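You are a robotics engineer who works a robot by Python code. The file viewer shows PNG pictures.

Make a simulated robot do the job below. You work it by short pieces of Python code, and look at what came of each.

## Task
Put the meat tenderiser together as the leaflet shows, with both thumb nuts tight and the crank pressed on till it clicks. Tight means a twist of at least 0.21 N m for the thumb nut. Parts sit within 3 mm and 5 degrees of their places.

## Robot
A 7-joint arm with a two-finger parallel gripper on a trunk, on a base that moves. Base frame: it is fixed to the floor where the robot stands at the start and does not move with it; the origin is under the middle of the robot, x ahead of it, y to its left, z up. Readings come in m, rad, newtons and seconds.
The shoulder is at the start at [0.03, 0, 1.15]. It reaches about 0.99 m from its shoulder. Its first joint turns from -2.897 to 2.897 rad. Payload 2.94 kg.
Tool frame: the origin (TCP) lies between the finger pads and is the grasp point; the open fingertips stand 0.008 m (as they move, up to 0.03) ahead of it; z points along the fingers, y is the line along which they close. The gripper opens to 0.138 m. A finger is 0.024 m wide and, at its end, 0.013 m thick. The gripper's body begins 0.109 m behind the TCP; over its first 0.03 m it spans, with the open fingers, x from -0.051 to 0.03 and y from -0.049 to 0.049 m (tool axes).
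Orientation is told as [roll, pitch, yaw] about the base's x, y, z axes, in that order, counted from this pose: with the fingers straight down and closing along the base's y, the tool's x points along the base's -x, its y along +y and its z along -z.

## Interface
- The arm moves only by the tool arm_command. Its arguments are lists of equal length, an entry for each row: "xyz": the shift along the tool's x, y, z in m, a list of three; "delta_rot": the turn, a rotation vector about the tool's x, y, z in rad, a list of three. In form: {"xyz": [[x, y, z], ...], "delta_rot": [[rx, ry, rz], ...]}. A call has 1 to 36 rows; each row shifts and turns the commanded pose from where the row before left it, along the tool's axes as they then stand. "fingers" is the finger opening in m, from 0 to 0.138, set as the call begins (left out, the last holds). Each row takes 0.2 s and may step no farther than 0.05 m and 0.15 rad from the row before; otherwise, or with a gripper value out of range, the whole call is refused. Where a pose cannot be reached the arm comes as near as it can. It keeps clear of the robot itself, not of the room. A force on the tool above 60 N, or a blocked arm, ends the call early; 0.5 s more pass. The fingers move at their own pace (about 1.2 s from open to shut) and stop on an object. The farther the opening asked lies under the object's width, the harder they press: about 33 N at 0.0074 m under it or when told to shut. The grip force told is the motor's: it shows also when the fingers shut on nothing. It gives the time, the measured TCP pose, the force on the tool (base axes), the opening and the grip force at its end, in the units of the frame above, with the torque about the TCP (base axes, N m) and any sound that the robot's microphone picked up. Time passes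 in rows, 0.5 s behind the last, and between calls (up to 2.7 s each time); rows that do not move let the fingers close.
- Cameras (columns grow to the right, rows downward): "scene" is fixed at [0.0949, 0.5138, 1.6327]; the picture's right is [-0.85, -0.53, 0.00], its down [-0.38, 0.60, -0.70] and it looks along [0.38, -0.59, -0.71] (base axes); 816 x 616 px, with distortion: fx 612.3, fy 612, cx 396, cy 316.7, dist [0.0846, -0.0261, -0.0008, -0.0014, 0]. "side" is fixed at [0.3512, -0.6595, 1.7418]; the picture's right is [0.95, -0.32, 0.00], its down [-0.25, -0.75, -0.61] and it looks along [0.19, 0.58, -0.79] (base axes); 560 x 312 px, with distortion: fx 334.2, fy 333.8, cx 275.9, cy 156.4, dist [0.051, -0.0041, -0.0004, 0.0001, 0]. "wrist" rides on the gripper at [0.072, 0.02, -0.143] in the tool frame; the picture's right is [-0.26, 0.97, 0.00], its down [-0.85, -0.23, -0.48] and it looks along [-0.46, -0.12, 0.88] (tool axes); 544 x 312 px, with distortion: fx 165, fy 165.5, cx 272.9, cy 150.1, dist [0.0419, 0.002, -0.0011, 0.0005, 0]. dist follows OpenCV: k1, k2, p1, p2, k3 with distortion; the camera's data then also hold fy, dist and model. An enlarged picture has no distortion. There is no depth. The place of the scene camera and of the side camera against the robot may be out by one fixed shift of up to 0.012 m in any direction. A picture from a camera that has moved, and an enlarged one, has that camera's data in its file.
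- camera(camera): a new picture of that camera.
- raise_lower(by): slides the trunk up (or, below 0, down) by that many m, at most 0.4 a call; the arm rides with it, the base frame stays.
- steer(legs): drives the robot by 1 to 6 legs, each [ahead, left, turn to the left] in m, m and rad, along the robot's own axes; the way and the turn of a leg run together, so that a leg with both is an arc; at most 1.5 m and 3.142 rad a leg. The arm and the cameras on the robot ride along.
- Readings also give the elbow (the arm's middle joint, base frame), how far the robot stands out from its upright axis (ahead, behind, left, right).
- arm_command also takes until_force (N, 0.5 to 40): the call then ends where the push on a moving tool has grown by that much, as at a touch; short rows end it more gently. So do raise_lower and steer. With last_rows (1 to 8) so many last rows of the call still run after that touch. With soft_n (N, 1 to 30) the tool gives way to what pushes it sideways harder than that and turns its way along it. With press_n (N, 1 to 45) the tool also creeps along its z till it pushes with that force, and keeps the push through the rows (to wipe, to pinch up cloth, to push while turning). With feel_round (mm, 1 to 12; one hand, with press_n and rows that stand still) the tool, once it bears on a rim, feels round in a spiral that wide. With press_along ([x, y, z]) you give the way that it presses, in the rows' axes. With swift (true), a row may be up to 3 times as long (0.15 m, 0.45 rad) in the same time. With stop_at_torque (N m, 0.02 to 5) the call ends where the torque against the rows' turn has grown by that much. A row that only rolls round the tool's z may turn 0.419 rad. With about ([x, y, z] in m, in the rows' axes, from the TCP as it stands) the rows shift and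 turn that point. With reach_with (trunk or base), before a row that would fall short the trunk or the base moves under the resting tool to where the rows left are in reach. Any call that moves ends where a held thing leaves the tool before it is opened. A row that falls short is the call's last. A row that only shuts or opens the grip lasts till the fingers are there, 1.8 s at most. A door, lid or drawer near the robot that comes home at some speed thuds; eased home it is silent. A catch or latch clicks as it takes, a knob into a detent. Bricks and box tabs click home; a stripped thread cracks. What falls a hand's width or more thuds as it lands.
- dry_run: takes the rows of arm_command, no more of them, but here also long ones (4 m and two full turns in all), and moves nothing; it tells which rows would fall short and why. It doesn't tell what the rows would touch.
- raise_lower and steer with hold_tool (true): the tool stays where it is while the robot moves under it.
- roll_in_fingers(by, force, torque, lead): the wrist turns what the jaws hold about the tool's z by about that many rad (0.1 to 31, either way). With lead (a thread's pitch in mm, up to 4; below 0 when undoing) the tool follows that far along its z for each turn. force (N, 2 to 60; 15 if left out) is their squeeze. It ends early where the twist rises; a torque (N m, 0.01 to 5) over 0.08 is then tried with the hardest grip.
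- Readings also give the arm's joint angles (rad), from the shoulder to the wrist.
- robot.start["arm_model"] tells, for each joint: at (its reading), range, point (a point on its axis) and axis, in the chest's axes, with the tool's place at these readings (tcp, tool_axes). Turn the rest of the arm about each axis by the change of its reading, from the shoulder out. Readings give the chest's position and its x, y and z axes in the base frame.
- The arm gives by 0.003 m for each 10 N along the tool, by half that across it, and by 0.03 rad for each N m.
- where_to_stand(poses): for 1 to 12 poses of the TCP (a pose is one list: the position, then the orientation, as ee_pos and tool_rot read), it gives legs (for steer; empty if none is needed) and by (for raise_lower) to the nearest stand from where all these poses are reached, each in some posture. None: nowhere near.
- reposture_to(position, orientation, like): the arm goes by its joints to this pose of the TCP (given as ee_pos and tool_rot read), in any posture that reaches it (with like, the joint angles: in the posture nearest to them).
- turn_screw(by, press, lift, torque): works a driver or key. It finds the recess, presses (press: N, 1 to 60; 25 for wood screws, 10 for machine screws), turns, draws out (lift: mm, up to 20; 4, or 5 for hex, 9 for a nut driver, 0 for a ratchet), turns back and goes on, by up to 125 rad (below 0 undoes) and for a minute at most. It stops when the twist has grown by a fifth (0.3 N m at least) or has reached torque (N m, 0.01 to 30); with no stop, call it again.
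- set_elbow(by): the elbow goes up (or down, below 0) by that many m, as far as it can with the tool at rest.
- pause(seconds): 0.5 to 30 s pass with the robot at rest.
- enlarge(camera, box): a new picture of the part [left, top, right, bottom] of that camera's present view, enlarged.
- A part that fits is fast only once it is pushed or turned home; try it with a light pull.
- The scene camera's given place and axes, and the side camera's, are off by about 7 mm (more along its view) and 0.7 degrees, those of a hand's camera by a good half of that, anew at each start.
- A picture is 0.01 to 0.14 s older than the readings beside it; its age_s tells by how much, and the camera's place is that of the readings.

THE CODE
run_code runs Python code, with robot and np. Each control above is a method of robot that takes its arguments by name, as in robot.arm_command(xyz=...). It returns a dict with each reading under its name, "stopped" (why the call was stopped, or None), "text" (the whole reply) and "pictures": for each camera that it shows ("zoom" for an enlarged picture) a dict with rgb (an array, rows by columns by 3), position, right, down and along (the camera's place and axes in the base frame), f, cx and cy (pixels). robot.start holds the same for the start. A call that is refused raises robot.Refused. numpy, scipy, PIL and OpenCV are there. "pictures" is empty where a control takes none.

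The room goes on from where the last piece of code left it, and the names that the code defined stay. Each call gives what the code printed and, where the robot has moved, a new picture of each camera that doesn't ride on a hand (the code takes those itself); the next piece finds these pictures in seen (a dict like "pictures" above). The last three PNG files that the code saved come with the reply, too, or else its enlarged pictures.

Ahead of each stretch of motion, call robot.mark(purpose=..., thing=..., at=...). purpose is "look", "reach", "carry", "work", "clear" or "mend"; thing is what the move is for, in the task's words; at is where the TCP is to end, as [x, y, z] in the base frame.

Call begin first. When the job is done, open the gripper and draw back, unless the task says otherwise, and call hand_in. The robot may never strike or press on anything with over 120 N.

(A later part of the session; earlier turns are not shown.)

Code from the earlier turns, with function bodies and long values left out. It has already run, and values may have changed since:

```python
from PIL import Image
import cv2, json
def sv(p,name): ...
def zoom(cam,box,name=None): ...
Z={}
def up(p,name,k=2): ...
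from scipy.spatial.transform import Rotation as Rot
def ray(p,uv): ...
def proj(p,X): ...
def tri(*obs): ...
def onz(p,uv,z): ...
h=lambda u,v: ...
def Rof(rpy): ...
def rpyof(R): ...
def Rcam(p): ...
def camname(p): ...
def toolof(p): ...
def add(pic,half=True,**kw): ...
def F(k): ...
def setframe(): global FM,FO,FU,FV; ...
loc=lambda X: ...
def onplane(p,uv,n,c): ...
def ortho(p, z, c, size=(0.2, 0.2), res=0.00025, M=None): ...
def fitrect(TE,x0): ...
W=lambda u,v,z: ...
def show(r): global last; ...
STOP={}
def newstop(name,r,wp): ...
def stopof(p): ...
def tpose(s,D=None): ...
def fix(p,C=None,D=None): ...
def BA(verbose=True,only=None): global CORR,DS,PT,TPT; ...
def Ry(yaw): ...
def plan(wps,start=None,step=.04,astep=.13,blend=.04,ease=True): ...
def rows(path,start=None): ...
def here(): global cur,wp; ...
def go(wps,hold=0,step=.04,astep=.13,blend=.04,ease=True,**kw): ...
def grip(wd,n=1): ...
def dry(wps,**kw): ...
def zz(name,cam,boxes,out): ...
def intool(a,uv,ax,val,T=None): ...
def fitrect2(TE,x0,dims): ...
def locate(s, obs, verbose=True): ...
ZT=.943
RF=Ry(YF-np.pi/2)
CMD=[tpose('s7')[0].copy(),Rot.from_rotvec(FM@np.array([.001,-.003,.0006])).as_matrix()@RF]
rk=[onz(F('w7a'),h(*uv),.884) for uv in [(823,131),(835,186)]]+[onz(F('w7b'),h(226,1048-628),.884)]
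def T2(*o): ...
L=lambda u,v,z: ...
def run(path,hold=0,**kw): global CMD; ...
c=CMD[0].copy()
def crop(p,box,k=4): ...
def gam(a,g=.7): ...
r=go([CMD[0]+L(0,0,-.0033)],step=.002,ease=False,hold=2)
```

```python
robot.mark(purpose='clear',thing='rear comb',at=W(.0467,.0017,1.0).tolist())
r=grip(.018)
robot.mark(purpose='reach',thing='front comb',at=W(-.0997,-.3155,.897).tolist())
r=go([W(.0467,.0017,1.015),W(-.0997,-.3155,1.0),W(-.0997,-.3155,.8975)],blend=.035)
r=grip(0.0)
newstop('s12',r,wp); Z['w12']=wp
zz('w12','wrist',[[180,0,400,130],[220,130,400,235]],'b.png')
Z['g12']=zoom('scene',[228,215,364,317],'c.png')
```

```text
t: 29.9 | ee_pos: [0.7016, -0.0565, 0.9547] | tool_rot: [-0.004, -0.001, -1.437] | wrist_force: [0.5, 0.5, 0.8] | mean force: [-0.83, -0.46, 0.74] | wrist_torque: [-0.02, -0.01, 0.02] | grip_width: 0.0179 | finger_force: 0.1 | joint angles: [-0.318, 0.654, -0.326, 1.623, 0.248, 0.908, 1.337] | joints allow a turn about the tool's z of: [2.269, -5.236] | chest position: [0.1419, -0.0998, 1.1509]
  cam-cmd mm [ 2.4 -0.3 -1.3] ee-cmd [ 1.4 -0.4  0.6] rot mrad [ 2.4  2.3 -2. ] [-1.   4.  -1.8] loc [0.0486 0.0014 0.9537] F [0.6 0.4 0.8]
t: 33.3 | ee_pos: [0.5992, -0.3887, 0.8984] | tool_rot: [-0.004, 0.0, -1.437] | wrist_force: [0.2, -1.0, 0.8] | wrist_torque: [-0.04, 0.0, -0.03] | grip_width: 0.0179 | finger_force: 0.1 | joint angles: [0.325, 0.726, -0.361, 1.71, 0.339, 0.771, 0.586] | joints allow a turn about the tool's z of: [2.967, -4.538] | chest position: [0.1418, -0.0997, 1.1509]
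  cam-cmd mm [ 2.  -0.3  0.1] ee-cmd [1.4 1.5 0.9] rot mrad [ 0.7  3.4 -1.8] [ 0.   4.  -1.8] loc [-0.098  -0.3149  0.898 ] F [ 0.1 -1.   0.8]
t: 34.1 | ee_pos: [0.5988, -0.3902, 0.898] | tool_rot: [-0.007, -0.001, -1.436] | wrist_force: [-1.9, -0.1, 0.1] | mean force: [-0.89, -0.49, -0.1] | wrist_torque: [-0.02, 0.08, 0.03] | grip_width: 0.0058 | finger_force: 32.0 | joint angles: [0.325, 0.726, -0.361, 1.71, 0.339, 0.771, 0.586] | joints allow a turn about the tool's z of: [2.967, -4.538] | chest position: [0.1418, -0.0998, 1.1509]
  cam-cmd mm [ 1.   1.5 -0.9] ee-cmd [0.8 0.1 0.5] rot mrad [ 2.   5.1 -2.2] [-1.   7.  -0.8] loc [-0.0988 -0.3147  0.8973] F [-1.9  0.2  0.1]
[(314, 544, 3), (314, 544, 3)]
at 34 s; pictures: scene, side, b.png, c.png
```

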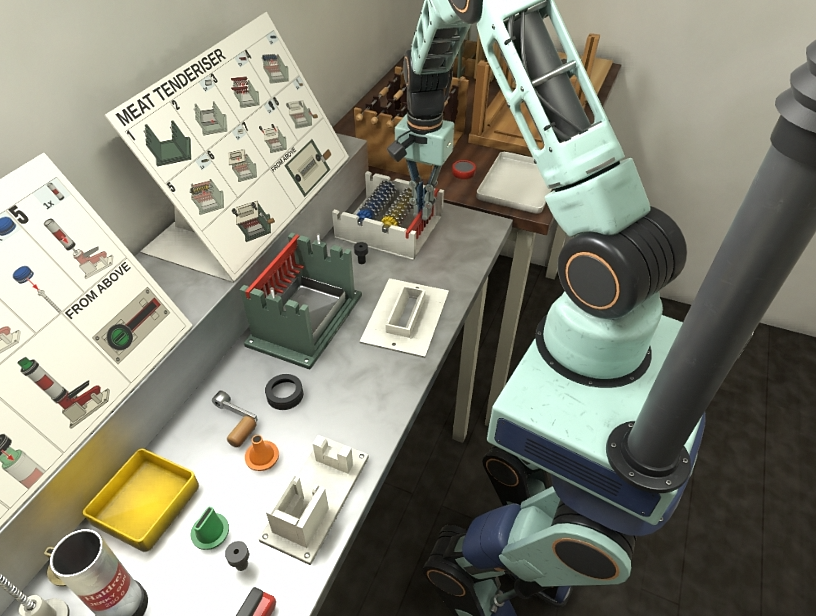

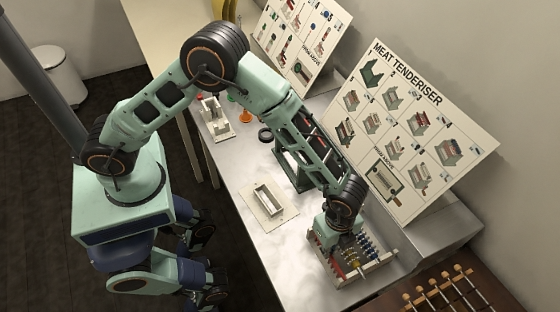

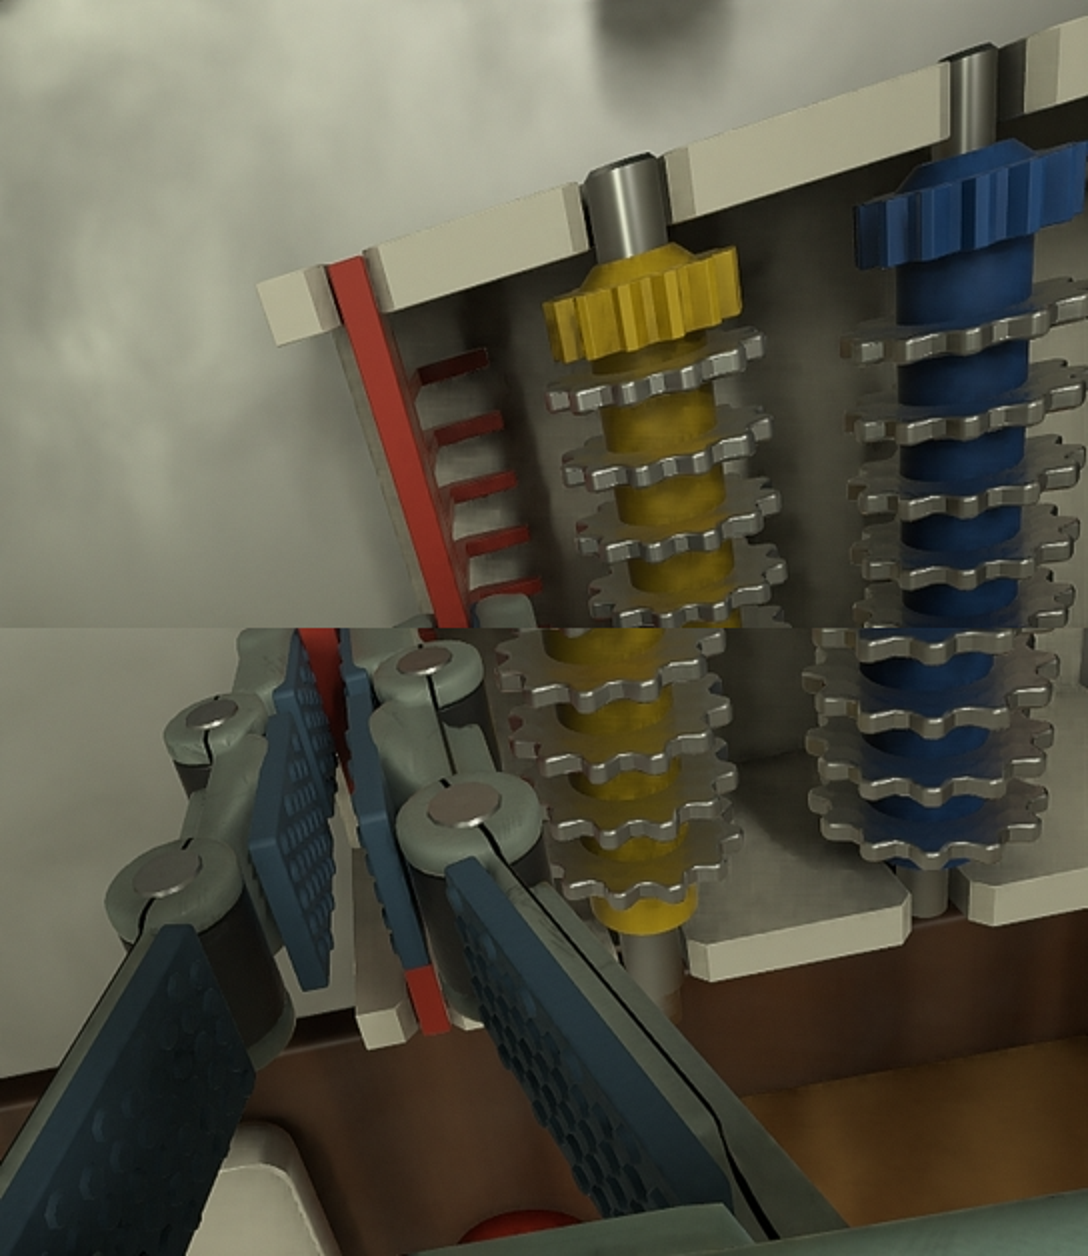

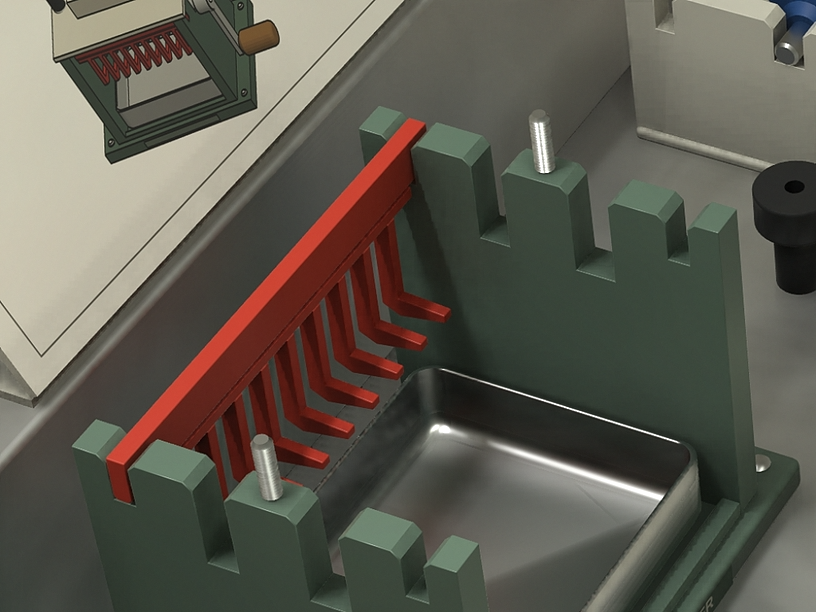

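```python
rkF=[onz(F('w7a'),h(*uv),.884) for uv in [(70,372),(97,413)]]
locate('s12',[('w12a',rkF[0],h(256,285)),('w12a',rkF[1],h(275,346)),('w12b',rk[2],h(367,1050-628))])
c4=[onz(F('w12a'),h(327,266),.8835),onz(F('w12a'),h(362,256),.8835),onz(F('w12b'),h(424,1036-628),.8835),onz(F('w12b'),h(450,1032-628),.8835)]
print([loc(c) for c in c4]); P_,R_=tpose('s12'); off=(np.mean(c4,0)-P_)@FM; print('offset',off)
for nm,a,uv,z in [('Ysh','w12a',(585,190),.874),('Ysh','w12a',(664,170),.874),('Bsh','w12a',(998,80),.874),('Bsh','w12a',(931,155),.874),('Ybl','w12a',(546,400),.874),('Ybl','w12a',(767,345),.874),('YshR','w12b',(625,960-628),.874),('YshR','w12b',(681,960-628),.874),('BshR','w12b',(913,895-628),.874),('BshR','w12b',(947,895-628),.874)]:
    print(nm,loc(onz(F(a),h(*uv),z)))
CMD[0]=CMD[0]+L(.0014,.0005,0); CMD[1]=Rot.from_rotvec(L(0,.002,-.0012)).as_matrix()@RF
tg=W(-.0462-off[0],-off[1],.9415-off[2]); print(loc(tg))
robot.mark(purpose='carry',thing='front comb',at=tg.tolist())
r=go([(W(-.0992,-.315,1.04),RF),W(*loc(tg)[:2],1.04),tg+[0,0,.028]],blend=.03)
newstop('s13',r,wp); Z['w13']=wp
zz('w13','wrist',[[200,0,390,110],[240,150,400,235]],'b.png')
Z['g13']=zoom('scene',[255,230,391,332],'c.png')
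```

```text
tool [-0.0988 -0.3147  0.8975] tilt mrad [ 0.4  6.1 -1.5] -cmd [ 0.9  0.8 -0. ] res mm [-0.  -0.1  0.   0.1  0.   0.1]
[array([-0.1025, -0.2352,  0.8835]), array([-0.0965, -0.2354,  0.8835]), array([-0.1023, -0.3964,  0.8835]), array([-0.0968, -0.3967,  0.8835])]
offset [-0.0008 -0.0012 -0.014 ]
Ysh [-0.0581 -0.2357  0.874 ]
Ysh [-0.0449 -0.2364  0.874 ]
Bsh [ 0.0083 -0.2386  0.874 ]
Bsh [-0.002 -0.246  0.874]
Ybl [-0.0717 -0.2664  0.874 ]
Ybl [-0.0309 -0.2678  0.874 ]
YshR [-0.0575 -0.3954  0.874 ]
YshR [-0.0459 -0.3985  0.874 ]
BshR [ 0.0016 -0.3935  0.874 ]
BshR [ 0.0083 -0.3953  0.874 ]
[-0.0454  0.0012  0.9555]
t: 37.5 | ee_pos: [0.6065, -0.0696, 0.9834] | tool_rot: [-0.005, -0.001, -1.436] | wrist_force: [0.4, -0.1, 0.1] | wrist_torque: [-0.04, 0.0, -0.02] | grip_width: 0.0058 | finger_force: 32.1 | joint angles: [-0.319, 0.384, -0.295, 1.972, 0.15, 0.812, 1.375] | joints allow a turn about the tool's z of: [2.443, -5.411] | chest position: [0.1421, -0.0997, 1.1509]
  cam-cmd mm [-1.1  0.  -1. ] ee-cmd [-2.5  0.  -0.1] rot mrad [ 1.5  3.  -3.5] [-1.   5.  -0.8] loc [-0.0472  0.0012  0.9829] F [ 0.4 -0.2  0.1]
[(314, 544, 3), (314, 544, 3)]
at 38 s; pictures: scene, side, b.png, c.png
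```

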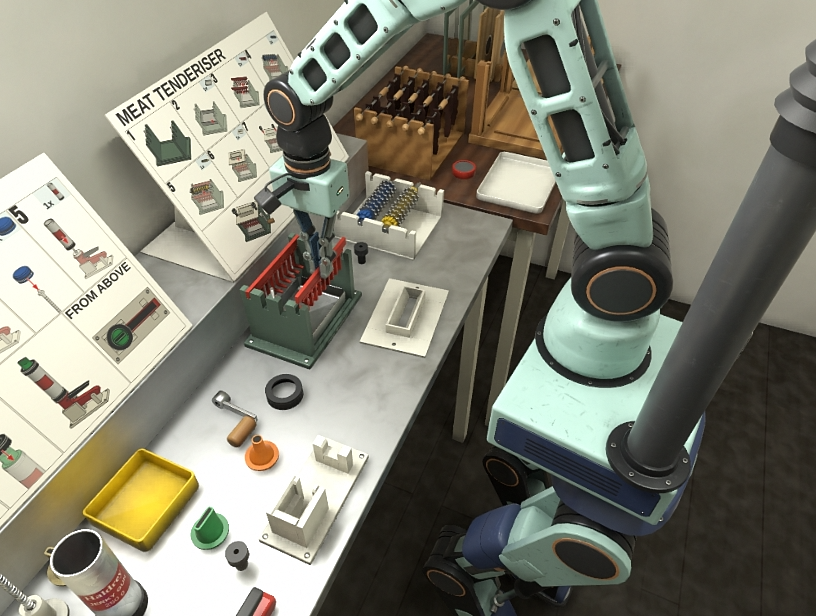

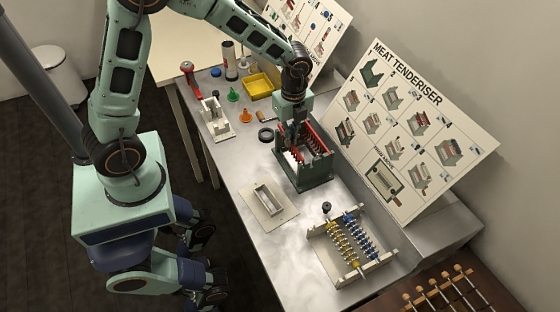

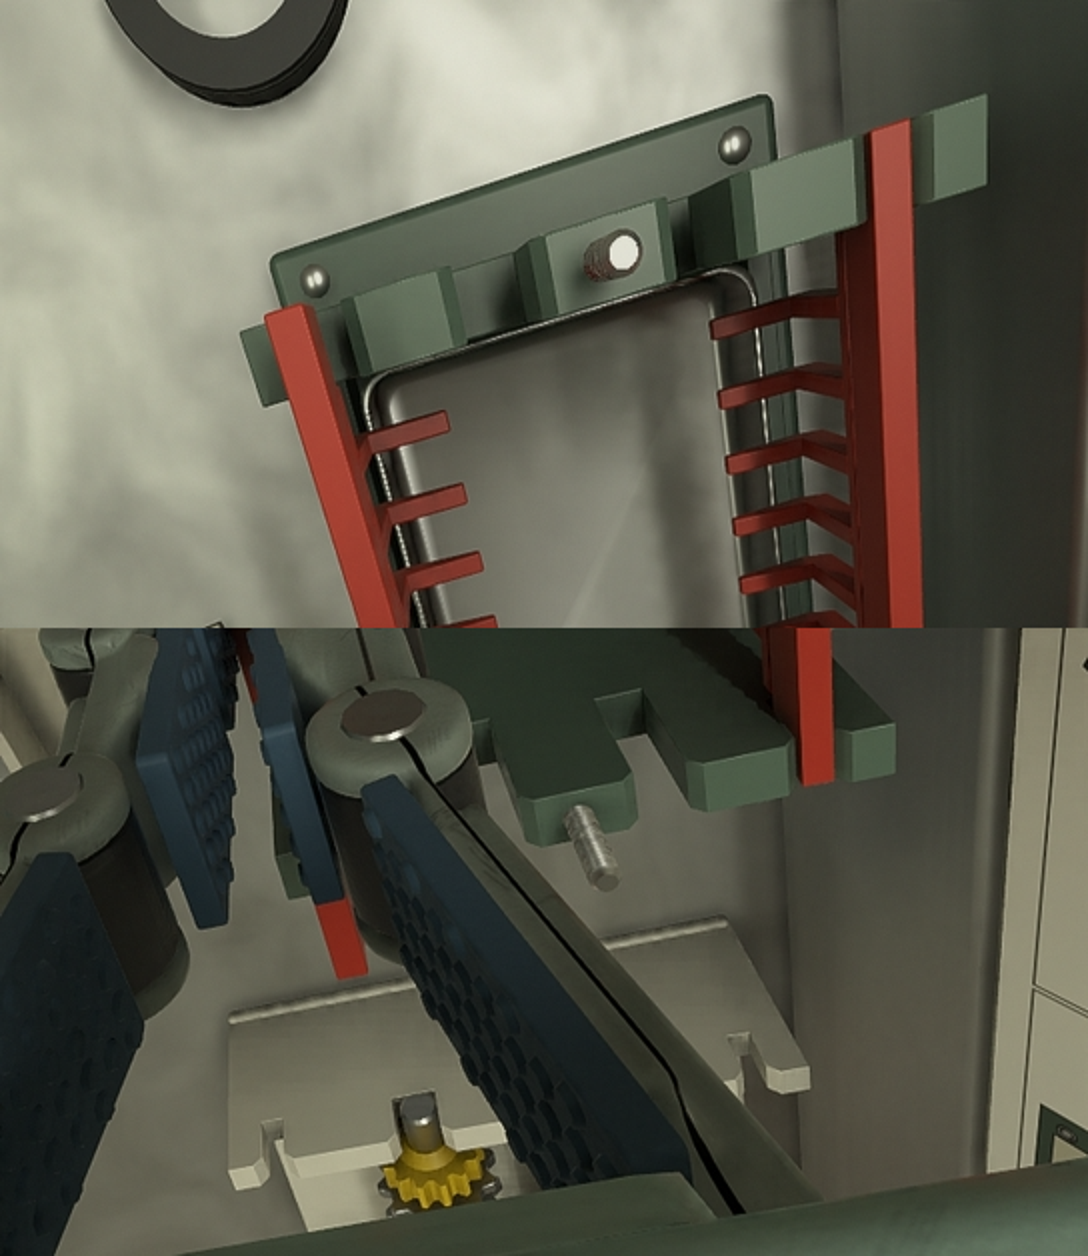

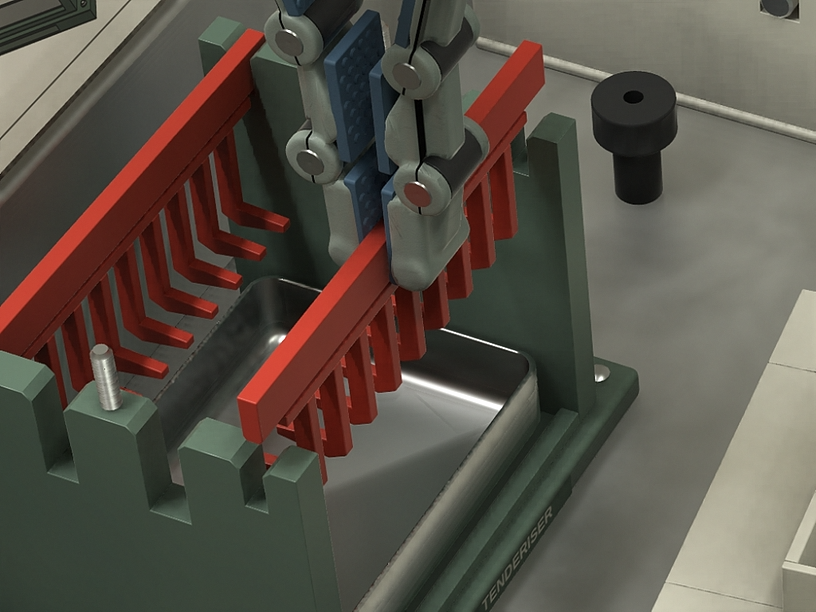

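```python
locate('s13',[('w13a',W(-.06,.081,ZT),h(238,332)),('w13a',W(-.06,.069,ZT),h(262,408)),('w13a',W(.06,.081,ZT),h(987,93)),('w13a',W(.06,.069,ZT),h(988,183)),('w13a',PT['studL'],h(623,252)),('w13a',PT['scrFL'],h(315,280)),('w13a',PT['scrBL'],h(734,145)),('w13b',W(.06,-.069,ZT),h(895,721-628)),('w13b',W(.06,-.081,ZT),h(895,773-628)),('w13b',PT['studR'],h(608,884-628))])
q=[T2(('w13a',h(264,315)),('g13',(256,404))),T2(('w13a',h(303,303)),('g13',(237,398))),T2(('w13b',h(337,980-628)),('g13',(541,43))),T2(('w13b',h(368,975-628)),('g13',(524,38)))]
print(loc(np.mean(q,0)))
print('slot L',[loc(onz(F('w13a'),h(*uv),ZT)) for uv in[(355,295),(436,269),(548,235),(655,201),(750,170),(853,139),(933,112)]])
print('rear comb',[loc(onz(F('w13a'),h(*uv),.9418)) for uv in[(871,131),(909,119)]],[loc(onz(F('w13b'),h(uv[0],uv[1]-628),.9418)) for uv in[(803,786),(833,782)]])
for a,b in [((710,329),(166,364)),((719,400),(193,336)),((726,465),(217,305))]: T2(('w13a',h(*a)),('g13',b))
```

```text
tool [-0.0472  0.0012  0.9829] tilt mrad [ 0.3  4.  -2.2] -cmd [-1.8  0.  -0.6] res mm [-1.5  0.2 -1.4  0.2 -1.6 -0.  -1.8  0.4 -1.5  0.4 -1.4  0.9 -1.1  0.9 -1.2  0.2 -1.3  0.1 -1.5 -0.4]
[-0.0505  0.0804  0.9676] [0.5, 0.5]
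[-0.0447  0.0804  0.9674] [0.6, 0.6]
[-0.0504 -0.0808  0.9682] [0.1, 0.1]
[-0.0446 -0.0814  0.9678] [0.1, 0.1]
[-0.0476 -0.0003  0.9678]
slot L [array([-0.0381,  0.0807,  0.943 ]), array([-0.0244,  0.0807,  0.943 ]), array([-0.0059,  0.0804,  0.943 ]), array([0.0112, 0.0804, 0.943 ]), array([0.0261, 0.0804, 0.943 ]), array([0.0417, 0.0802, 0.943 ]), array([0.0536, 0.0804, 0.943 ])]
rear comb [array([0.0449, 0.0805, 0.9418]), array([0.0506, 0.0805, 0.9418])] [array([ 0.0446, -0.0807,  0.9418]), array([ 0.0502, -0.0812,  0.9418])]
[0.0087 0.055  0.9385] [10.8, 10.8]
[0.0083 0.043  0.9383] [11.5, 11.5]
[0.0076 0.0318 0.94  ] [12.0, 12.0]
at 38 s; pictures: none, as the robot has not moved
```

```python
def stopof(p):
    k=min(STOP,key=lambda k:np.linalg.norm(STOP[k]['campos']-p['position']))
    return k if np.linalg.norm(STOP[k]['campos']-p['position'])<6e-4 else None
print(STOP['s13']['campos'],Z['w13a']['position'])
locate('s13',[('w13a',W(-.06,.081,ZT),h(238,332)),('w13a',W(-.06,.069,ZT),h(262,408)),('w13a',W(.06,.081,ZT),h(987,93)),('w13a',W(.06,.069,ZT),h(988,183)),('w13a',PT['studL'],h(623,252)),('w13a',PT['scrFL'],h(315,280)),('w13a',PT['scrBL'],h(734,145)),('w13b',W(.06,-.069,ZT),h(895,721-628)),('w13b',W(.06,-.081,ZT),h(895,773-628)),('w13b',PT['studR'],h(608,884-628))])
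q=[T2(('w13a',h(264,315)),('g13',(256,404))),T2(('w13a',h(303,303)),('g13',(237,398))),T2(('w13b',h(337,980-628)),('g13',(541,43))),T2(('w13b',h(368,975-628)),('g13',(524,38)))]
print(loc(np.mean(q,0)))
print('slot L',[loc(onz(F('w13a'),h(*uv),ZT)) for uv in[(355,295),(436,269),(548,235),(655,201),(750,170),(853,139),(933,112)]])
print('rear comb',[loc(onz(F('w13a'),h(*uv),.9418)) for uv in[(871,131),(909,119)]],[loc(onz(F('w13b'),h(uv[0],uv[1]-628),.9418)) for uv in[(803,786),(833,782)]])
for a,b in [((735,528),(141,395)),((741,586),(166,364))]: T2(('w13a',h(*a)),('g13',b))
```

```text
[0.6183 0.0044 1.1252] [0.6182 0.0044 1.1254]
tool [-0.0479  0.0014  0.9825] tilt mrad [-0.5  3.6 -2.5] -cmd [-2.5  0.2 -1. ] res mm [-0.2 -0.2 -0.1 -0.1  0.1 -0.3 -0.2  0.1 -0.1  0.2 -0.   0.3  0.6  0.2  0.1  0.1  0.  -0.  -0.3 -0.5]
[-0.0514  0.0808  0.9685] [0.1, 0.1]
[-0.0456  0.0808  0.9683] [0.1, 0.1]
[-0.0514 -0.0791  0.9698] [0.1, 0.1]
[-0.0457 -0.0796  0.9695] [0.0, 0.0]
[-0.0485  0.0007  0.969 ]
slot L [array([-0.0395,  0.0807,  0.943 ]), array([-0.0258,  0.0808,  0.943 ]), array([-0.0074,  0.0805,  0.943 ]), array([0.0098, 0.0805, 0.943 ]), array([0.0246, 0.0806, 0.943 ]), array([0.0402, 0.0803, 0.943 ]), array([0.0521, 0.0805, 0.943 ])]
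rear comb [array([0.0434, 0.0807, 0.9418]), array([0.0491, 0.0807, 0.9418])] [array([ 0.0433, -0.0805,  0.9418]), array([ 0.049 , -0.0811,  0.9418])]
[0.0354 0.013  0.8788] [3.6, 3.6]
[ 0.0351 -0.0011  0.8796] [3.9, 3.9]
at 38 s; pictures: none, as the robot has not moved
```

```python
c=CMD[0].copy()
r=go([c+L(.0021,-.0004,-.005),c+L(.0021,-.0004,-.028)],step=.004,blend=.002,ease=False,until_force=8)
Z['g14']=zoom('scene',[255,230,391,332],'c.png')
sv({'rgb':gam(np.hstack([crop(Z['g14'],(190,410,330,550)),crop(Z['g14'],(450,70,590,210))]))},'a.png')
```

```text
t: 39.5 | ee_pos: [0.6095, -0.0716, 0.9579] | tool_rot: [-0.005, -0.001, -1.436] | wrist_force: [-0.5, -0.2, 0.0] | wrist_torque: [0.04, 0.0, -0.02] | grip_width: 0.0058 | finger_force: 32.2 | joint angles: [-0.304, 0.438, -0.283, 1.977, 0.175, 0.752, 1.354] | joints allow a turn about the tool's z of: [2.443, -5.411] | chest position: [0.1418, -0.0997, 1.1509]
  cam-cmd mm [ 0.1 -0.9  0.9] ee-cmd [-1.9 -2.   2.4] rot mrad [ 1.7  3.6 -2.5] [-1.   5.  -0.8] loc [-0.0442 -0.0007  0.9572] F [-0.5 -0.1  0. ]
at 40 s; pictures: scene, side, c.png, a.png
```

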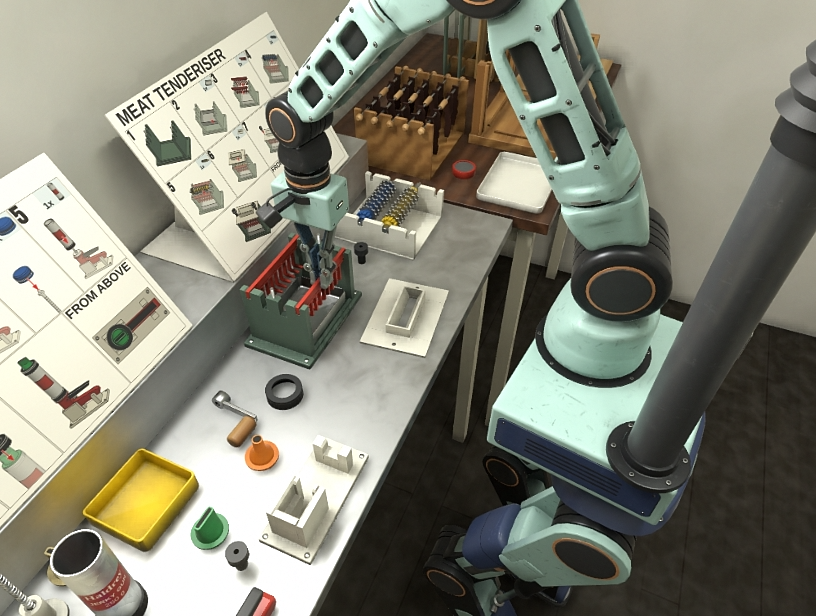

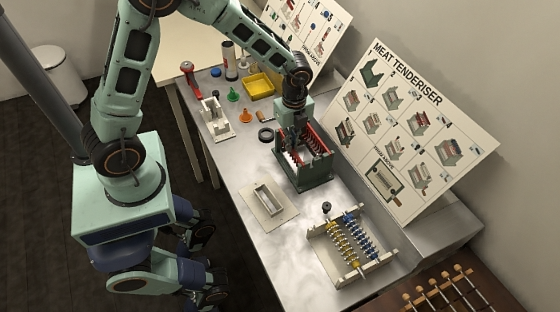

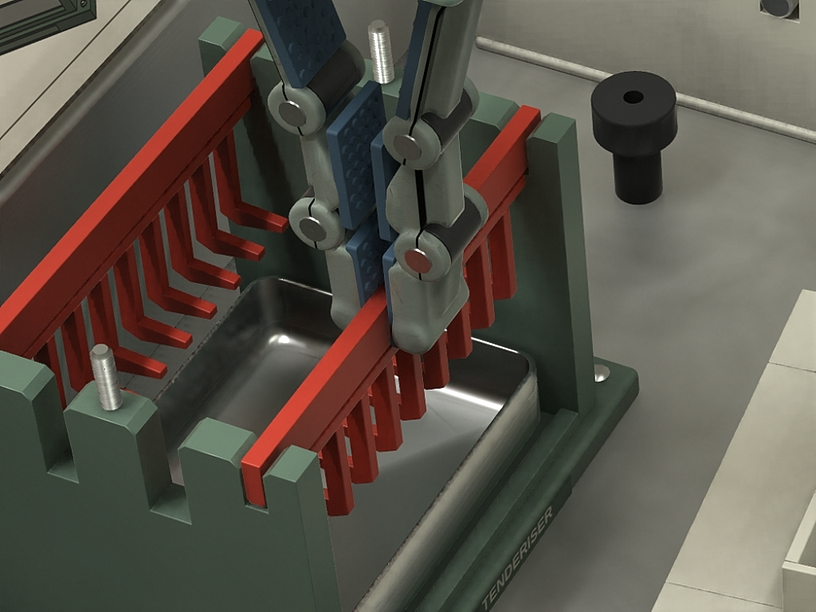

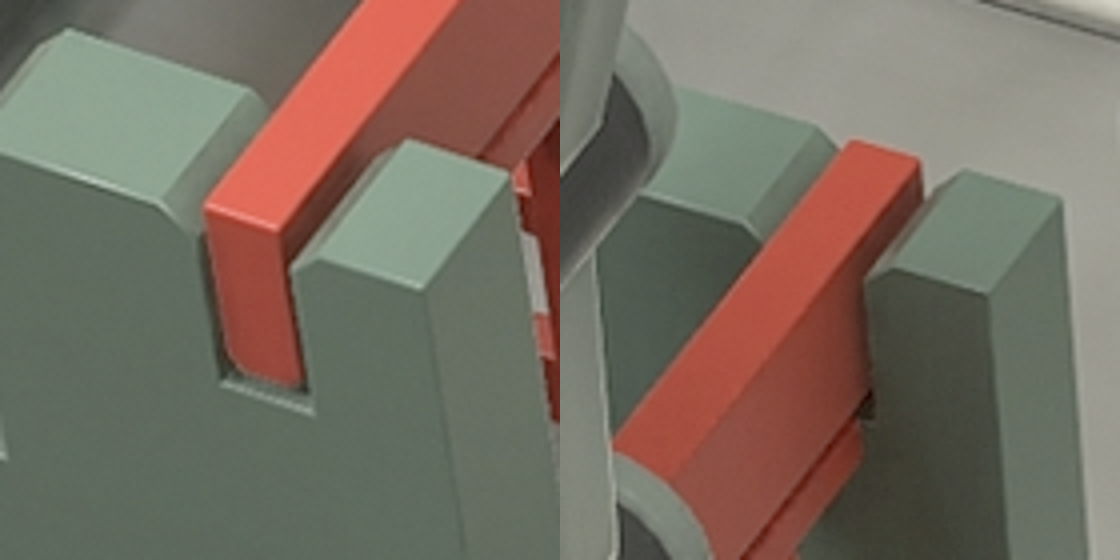

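```python
print('blue end');Xb=T2(('rack',(221,358)),('w9b',h(765,1112-628)))
print('yellow end');Xy=T2(('rack',(373,401)),('w9b',h(603,1151-628)),('w13b',h(419,1110-628)))
robot.mark(purpose='clear',thing='front comb',at=W(-.045,0,1.0).tolist())
r=go([CMD[0]+L(0,0,-.001)],fingers=.02)
CMD[0]=CMD[0]+L(-.001,-.0005,.0005); CMD[1]=Rot.from_rotvec(L(0,.002,-.001)).as_matrix()@RF
robot.mark(purpose='reach',thing='blue roller',at=W(.0037,-.3156,.90).tolist())
r=go([(W(-.044,0,1.02),RF),W(.0037,-.3156,1.0),W(.0037,-.3156,.93)],blend=.035,fingers=.043)
newstop('s15',r,wp); Z['w15']=wp
zz('w15','wrist',[[160,30,340,135],[180,120,340,215]],'b.png')
Z['g15']=zoom('scene',[325,150,461,252],'c.png')
Z['g15f']=zoom('scene',[232,222,368,324],'a.png')
```

```text
blue end
[ 0.0039 -0.2348  0.873 ] [0.2, 0.2]
yellow end
[-0.0518 -0.2336  0.8755] [1.4, 1.5, 0.2]
t: 40.3 | ee_pos: [0.6091, -0.0718, 0.956] | tool_rot: [-0.005, -0.001, -1.436] | wrist_force: [0.3, 0.2, 0.1] | wrist_torque: [0.01, 0.01, -0.02] | grip_width: 0.0198 | finger_force: 0.1 | joint angles: [-0.302, 0.442, -0.281, 1.977, 0.175, 0.749, 1.353] | joints allow a turn about the tool's z of: [2.443, -5.411] | chest position: [0.1419, -0.0997, 1.1509]
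  cam-cmd mm [-0.7 -1.8  0.4] ee-cmd [-2.3 -2.1  1.5] rot mrad [ 2.2  3.5 -2.6] [-1.   5.  -0.8] loc [-0.0448 -0.0012  0.9555] F [0.3 0.2 0.1]
t: 43.6 | ee_pos: [0.7015, -0.3755, 0.9305] | tool_rot: [0.0, -0.001, -1.435] | wrist_force: [0.9, -0.4, 0.0] | wrist_torque: [-0.01, -0.01, -0.02] | grip_width: 0.0428 | finger_force: 0.1 | joint angles: [0.283, 0.852, -0.319, 1.335, 0.284, 1.0, 0.78] | joints allow a turn about the tool's z of: [2.618, -4.538] | chest position: [0.1418, -0.0997, 1.1509]
  cam-cmd mm [2.6 2.6 0.4] ee-cmd [1.1 0.9 0.5] rot mrad [ 3.3  0.  -2.2] [-1.  -0.   0.2] loc [ 0.0056 -0.3139  0.9304] F [ 0.8 -0.5  0. ]
[(314, 544, 3), (314, 544, 3)]
at 45 s; pictures: scene, side, b.png, c.png, a.png
```

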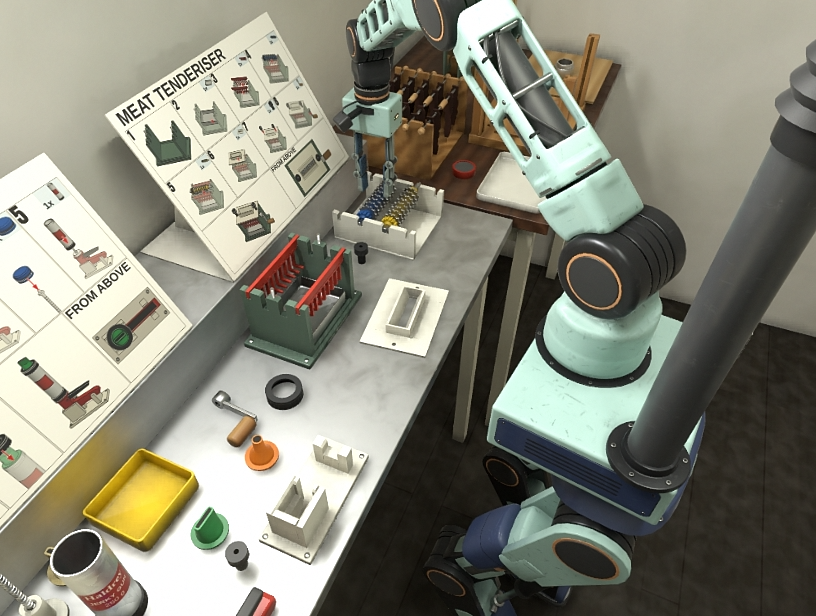

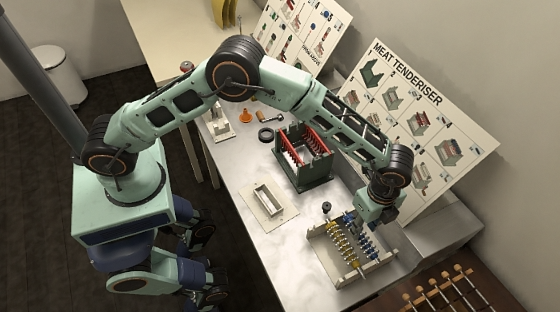

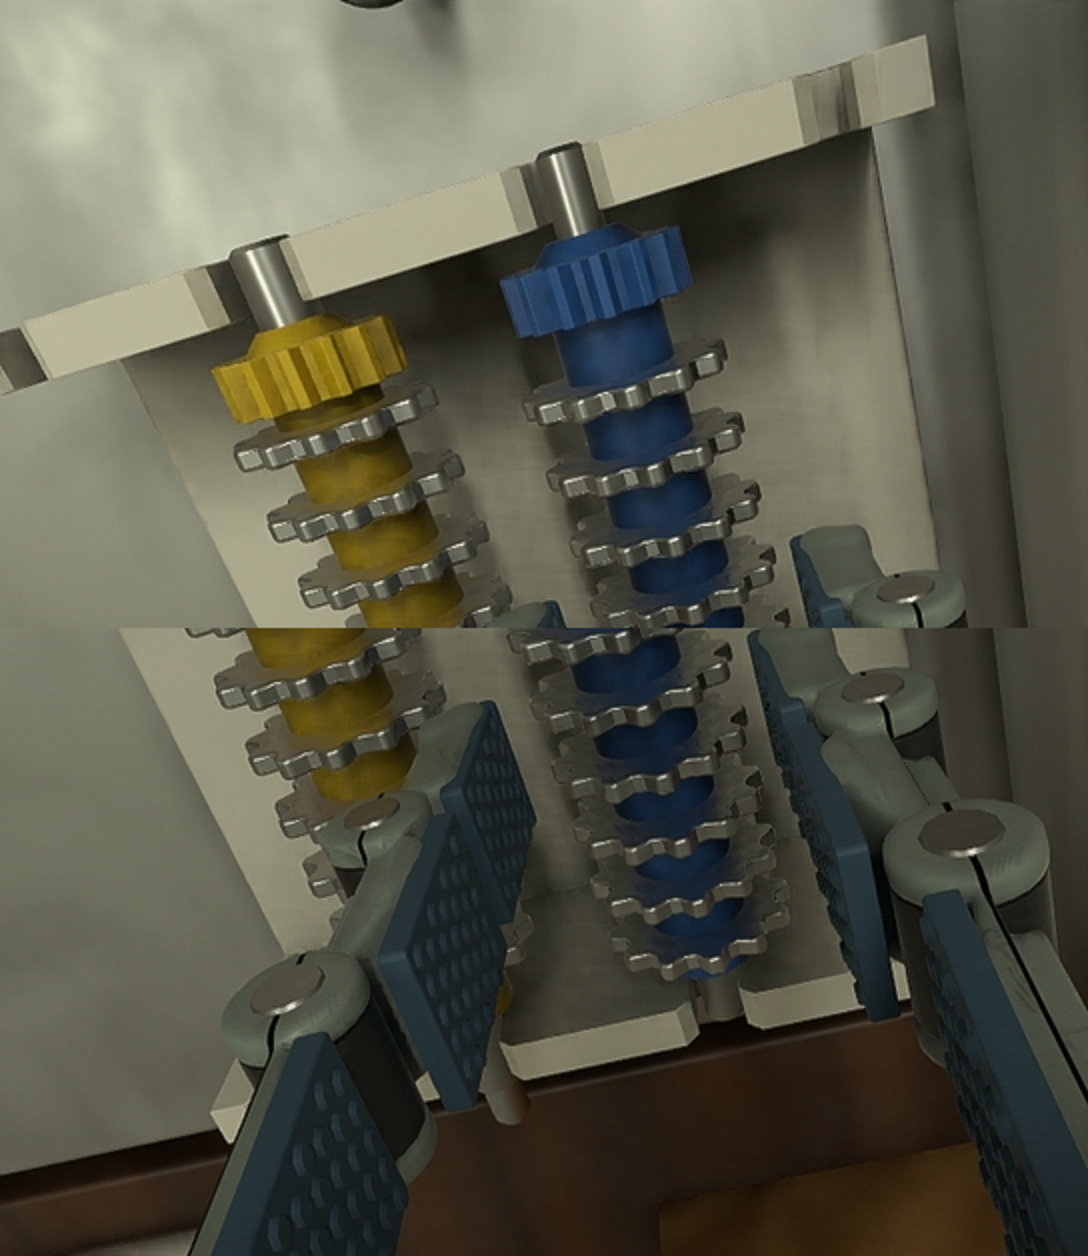

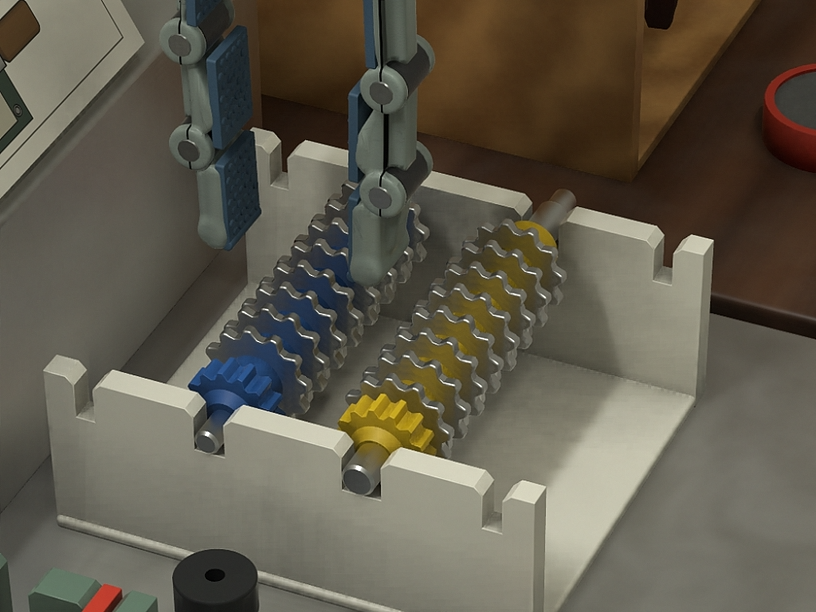

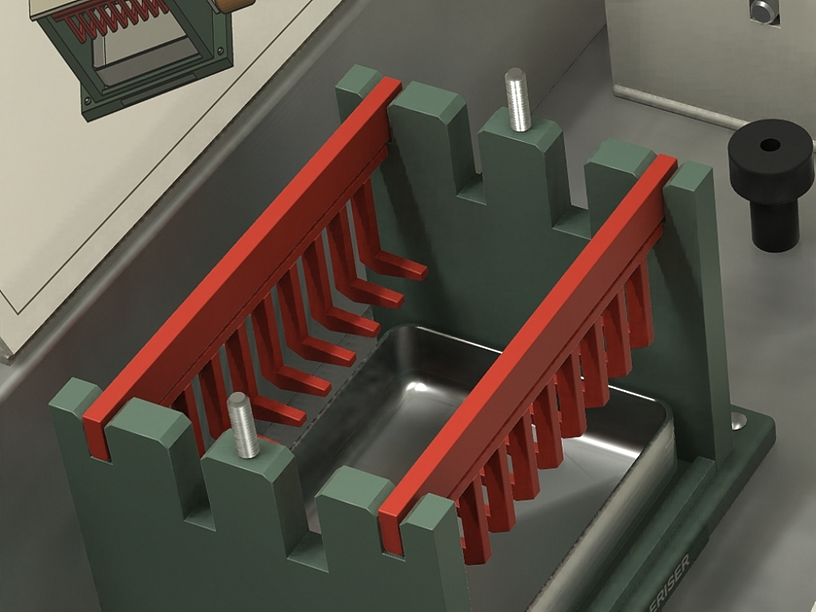

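```python
locate('s15',[('w15a',rk[0],h(925,35)),('w15a',rk[1],h(935,106)),('w15b',rk[2],h(231,1146-628))])
za=.873
for nm,a,uv in [('Bsh','w15a',(537,160)),('Bsh','w15a',(582,150)),('Bsh','w15a',(558,235)),('Bsh','w15a',(602,222)),('Bcore','w15a',(560,350)),('Bcore','w15a',(667,325)),('Bbl','w15a',(522,404)),('Bbl','w15a',(729,355)),('Ybl','w15a',(233,456)),('Ybl','w15a',(440,396)),('Ycore','w15a',(302,470)),('Ycore','w15a',(405,445)),('Bbl8','w15b',(610,945-628)),('Bbl8','w15b',(791,915-628)),('BshR','w15b',(702,1000-628)),('BshR','w15b',(740,995-628))]:
    print(nm,loc(onz(F(a),h(*uv),za)))
P_,R_=tpose('s15')
for a,uv,yy in [('w15a',h(789,541),.0214),('w15b',h(493,702-628),-.0214),('w15b',h(538,822-628),-.0214)]: print('tip',intool(a,uv,0,.012 if uv[1]<50 or a=='w15a' else -.012))
print('tip scene',intool('g15',(229,250),0,.012,(P_,R_)),intool('g15',(261,213),0,-.012,(P_,R_)),intool('g15',(198,226),0,.011,(P_,R_)),intool('g15',(168,145),0,.013,(P_,R_)))
print('slot bottoms',[loc(onplane(F('g15'),uv,FV,W(0,-.2345,0))) for uv in [(195,448),(224,456),(342,490),(381,500),(205,441),(358,481)]])
def circ(c,r,ax=None,n=60):
    t=np.linspace(0,2*np.pi,n); a,b=ax or (FU,np.array([0,0,1.])); return c+r*(np.cos(t)[:,None]*a+np.sin(t)[:,None]*b)
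def overlay(a,curves,k=2):
    im=np.array(Image.fromarray(np.asarray(Z[a]['rgb']).astype('uint8')).resize((Z[a]['rgb'].shape[1]*k,Z[a]['rgb'].shape[0]*k),Image.BICUBIC)); p=F(a)
    for c in curves: cv2.polylines(im,[np.round(((proj(p,c)+.5)*k-.5)*16).astype('int32')],False,(0,255,255),1,cv2.LINE_AA,4)
    return im
cs=[circ(W(.0035,-.2745-.0145*i,za),.02) for i in (0,3,7)]+[circ(W(-.0515,-.2672-.0145*i,za),.02) for i in (0,3,7)]
sv({'rgb':np.vstack([overlay('w15a',cs),overlay('w15b',cs)])},'a.png'); sv({'rgb':overlay('g15',cs,1)},'b.png')
```

```text
tool [ 0.0056 -0.3139  0.9301] tilt mrad [ 1.5 -0.2 -2.1] -cmd [1.9 1.7 0.1] res mm [ 0.3 -0.1 -0.   0.4 -0.2 -0.3]
Bsh [-0.0001 -0.234   0.873 ]
Bsh [ 0.0078 -0.2346  0.873 ]
Bsh [-0.0004 -0.2461  0.873 ]
Bsh [ 0.0078 -0.2462  0.873 ]
Bcore [-0.0063 -0.2647  0.873 ]
Bcore [ 0.0143 -0.2657  0.873 ]
Bbl [-0.0164 -0.2721  0.873 ]
Bbl [ 0.0241 -0.2739  0.873 ]
Ybl [-0.0747 -0.2665  0.873 ]
Ybl [-0.0311 -0.2665  0.873 ]
Ycore [-0.0628 -0.2726  0.873 ]
Ycore [-0.0412 -0.2734  0.873 ]
Bbl8 [-0.0168 -0.3734  0.873 ]
Bbl8 [ 0.0231 -0.3763  0.873 ]
BshR [-0.0008 -0.3934  0.873 ]
BshR [ 0.0078 -0.3943  0.873 ]
tip [0.012  0.021  0.0275]
tip [ 0.012  -0.0219  0.0275]
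tip [-0.012  -0.0217  0.0284]
tip scene [0.012  0.0219 0.03  ] [-0.012   0.0213  0.0296] [0.011  0.034  0.0242] [ 0.013   0.0426 -0.0069]
slot bottoms [array([ 0.0086, -0.2345,  0.8686]), array([-0.0023, -0.2345,  0.8686]), array([-0.0458, -0.2345,  0.868 ]), array([-0.0601, -0.2345,  0.8683]), array([ 0.0046, -0.2345,  0.8728]), array([-0.0518, -0.2345,  0.8736])]
at 45 s; pictures: a.png, b.png
```

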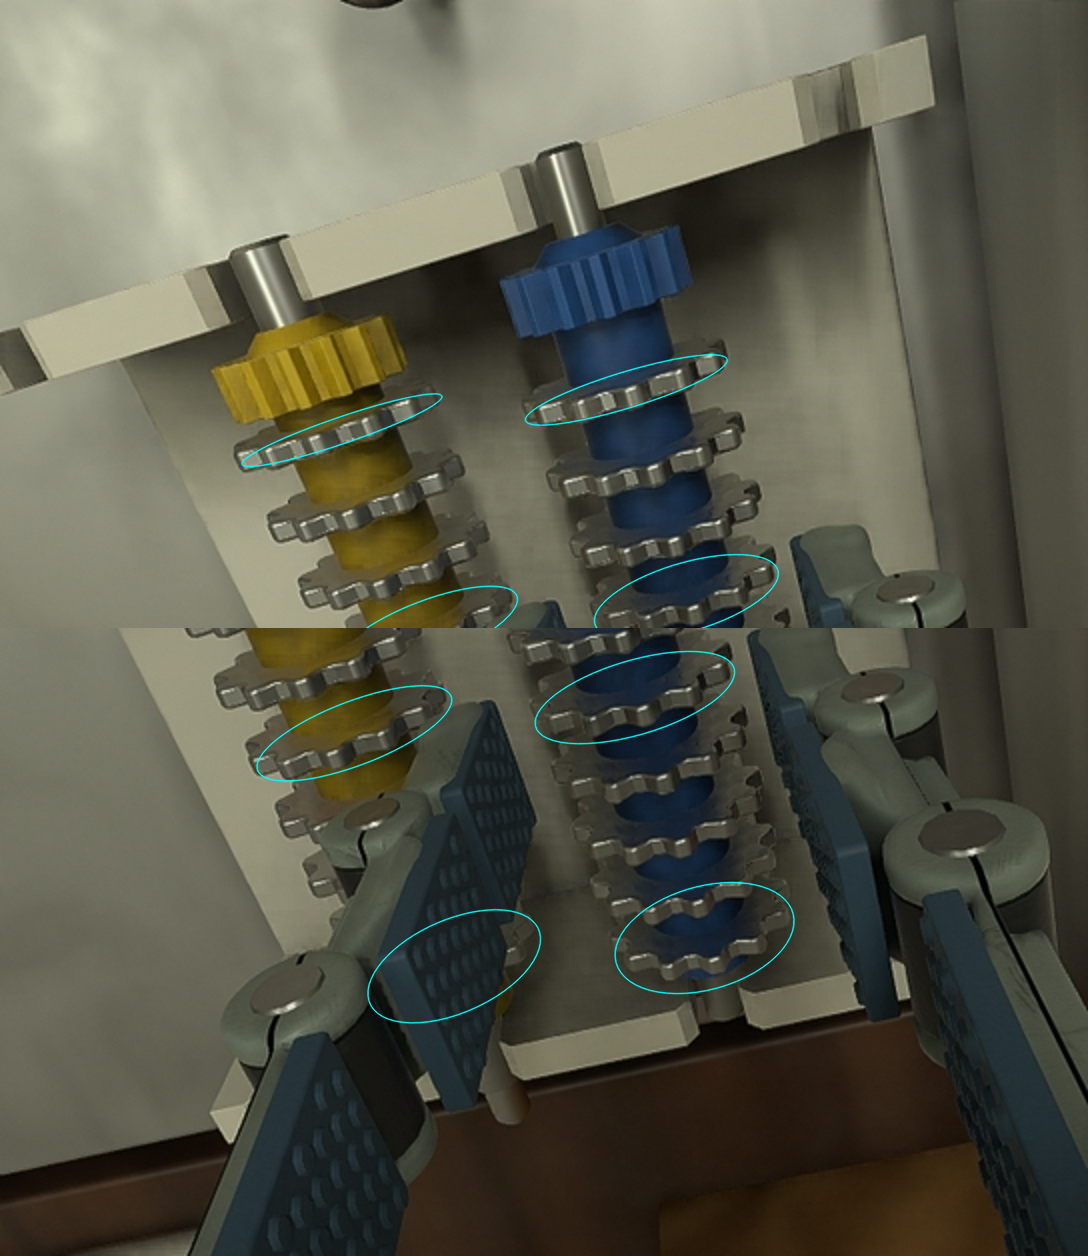

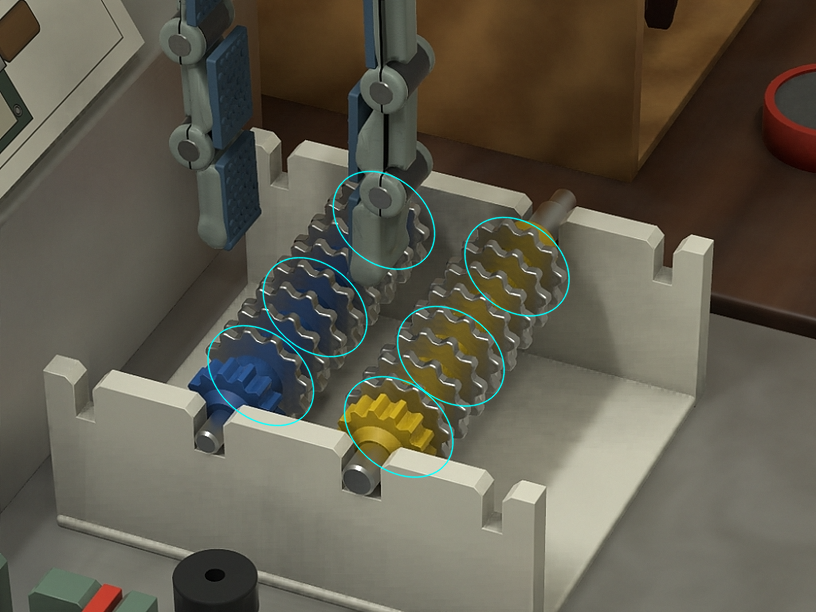

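```python
CMD[0]=CMD[0]+L(.0014,.001,0)
r=go([W(.0036,-.3082,.918),W(.0036,-.3082,.898)],step=.005,blend=.003,ease=False,until_force=5)
Z['g16']=zoom('scene',[325,150,461,252],'c.png')
if not r['stopped']:
    r=grip(.028)
newstop('s16',r,wp)
zz('w16','wrist',[[160,20,340,125],[180,120,340,215]],'b.png')
Z['g16']=zoom('scene',[325,150,461,252],'a.png')
```

```text
t: 46.5 | ee_pos: [0.6991, -0.3704, 0.8983] | tool_rot: [0.0, -0.001, -1.435] | wrist_force: [-0.4, -0.6, 0.3] | wrist_torque: [-0.03, 0.04, 0.04] | grip_width: 0.0428 | finger_force: 0.1 | joint angles: [0.281, 0.887, -0.309, 1.368, 0.297, 0.934, 0.775] | joints allow a turn about the tool's z of: [2.618, -4.538] | chest position: [0.142, -0.0998, 1.1509]
  cam-cmd mm [ 0.4 -0.6  0.5] ee-cmd [-0.4 -1.2  0.3] rot mrad [ 2.2  1.5 -2.8] [-1.  -0.   0.2] loc [ 0.0036 -0.3091  0.8984] F [-0.5 -0.5  0.3]
t: 47.3 | ee_pos: [0.6991, -0.3704, 0.8984] | tool_rot: [0.0, -0.001, -1.435] | wrist_force: [0.4, -0.5, 0.0] | mean force: [0.15, -0.23, 0.28] | wrist_torque: [-0.01, -0.01, -0.01] | grip_width: 0.0389 | finger_force: 32.8 | joint angles: [0.281, 0.887, -0.309, 1.368, 0.297, 0.932, 0.775] | joints allow a turn about the tool's z of: [2.618, -4.538] | chest position: [0.1419, -0.0997, 1.1509]
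  cam-cmd mm [ 0.4 -0.6  0.7] ee-cmd [-0.4 -1.2  0.4] rot mrad [ 2.2  1.1 -2.8] [-1.  -0.   0.2] loc [ 0.0036 -0.3091  0.8985] F [ 0.3 -0.5  0. ]
[(314, 544, 3), (314, 544, 3)]
at 47 s; pictures: scene, side, c.png, b.png, a.png
```

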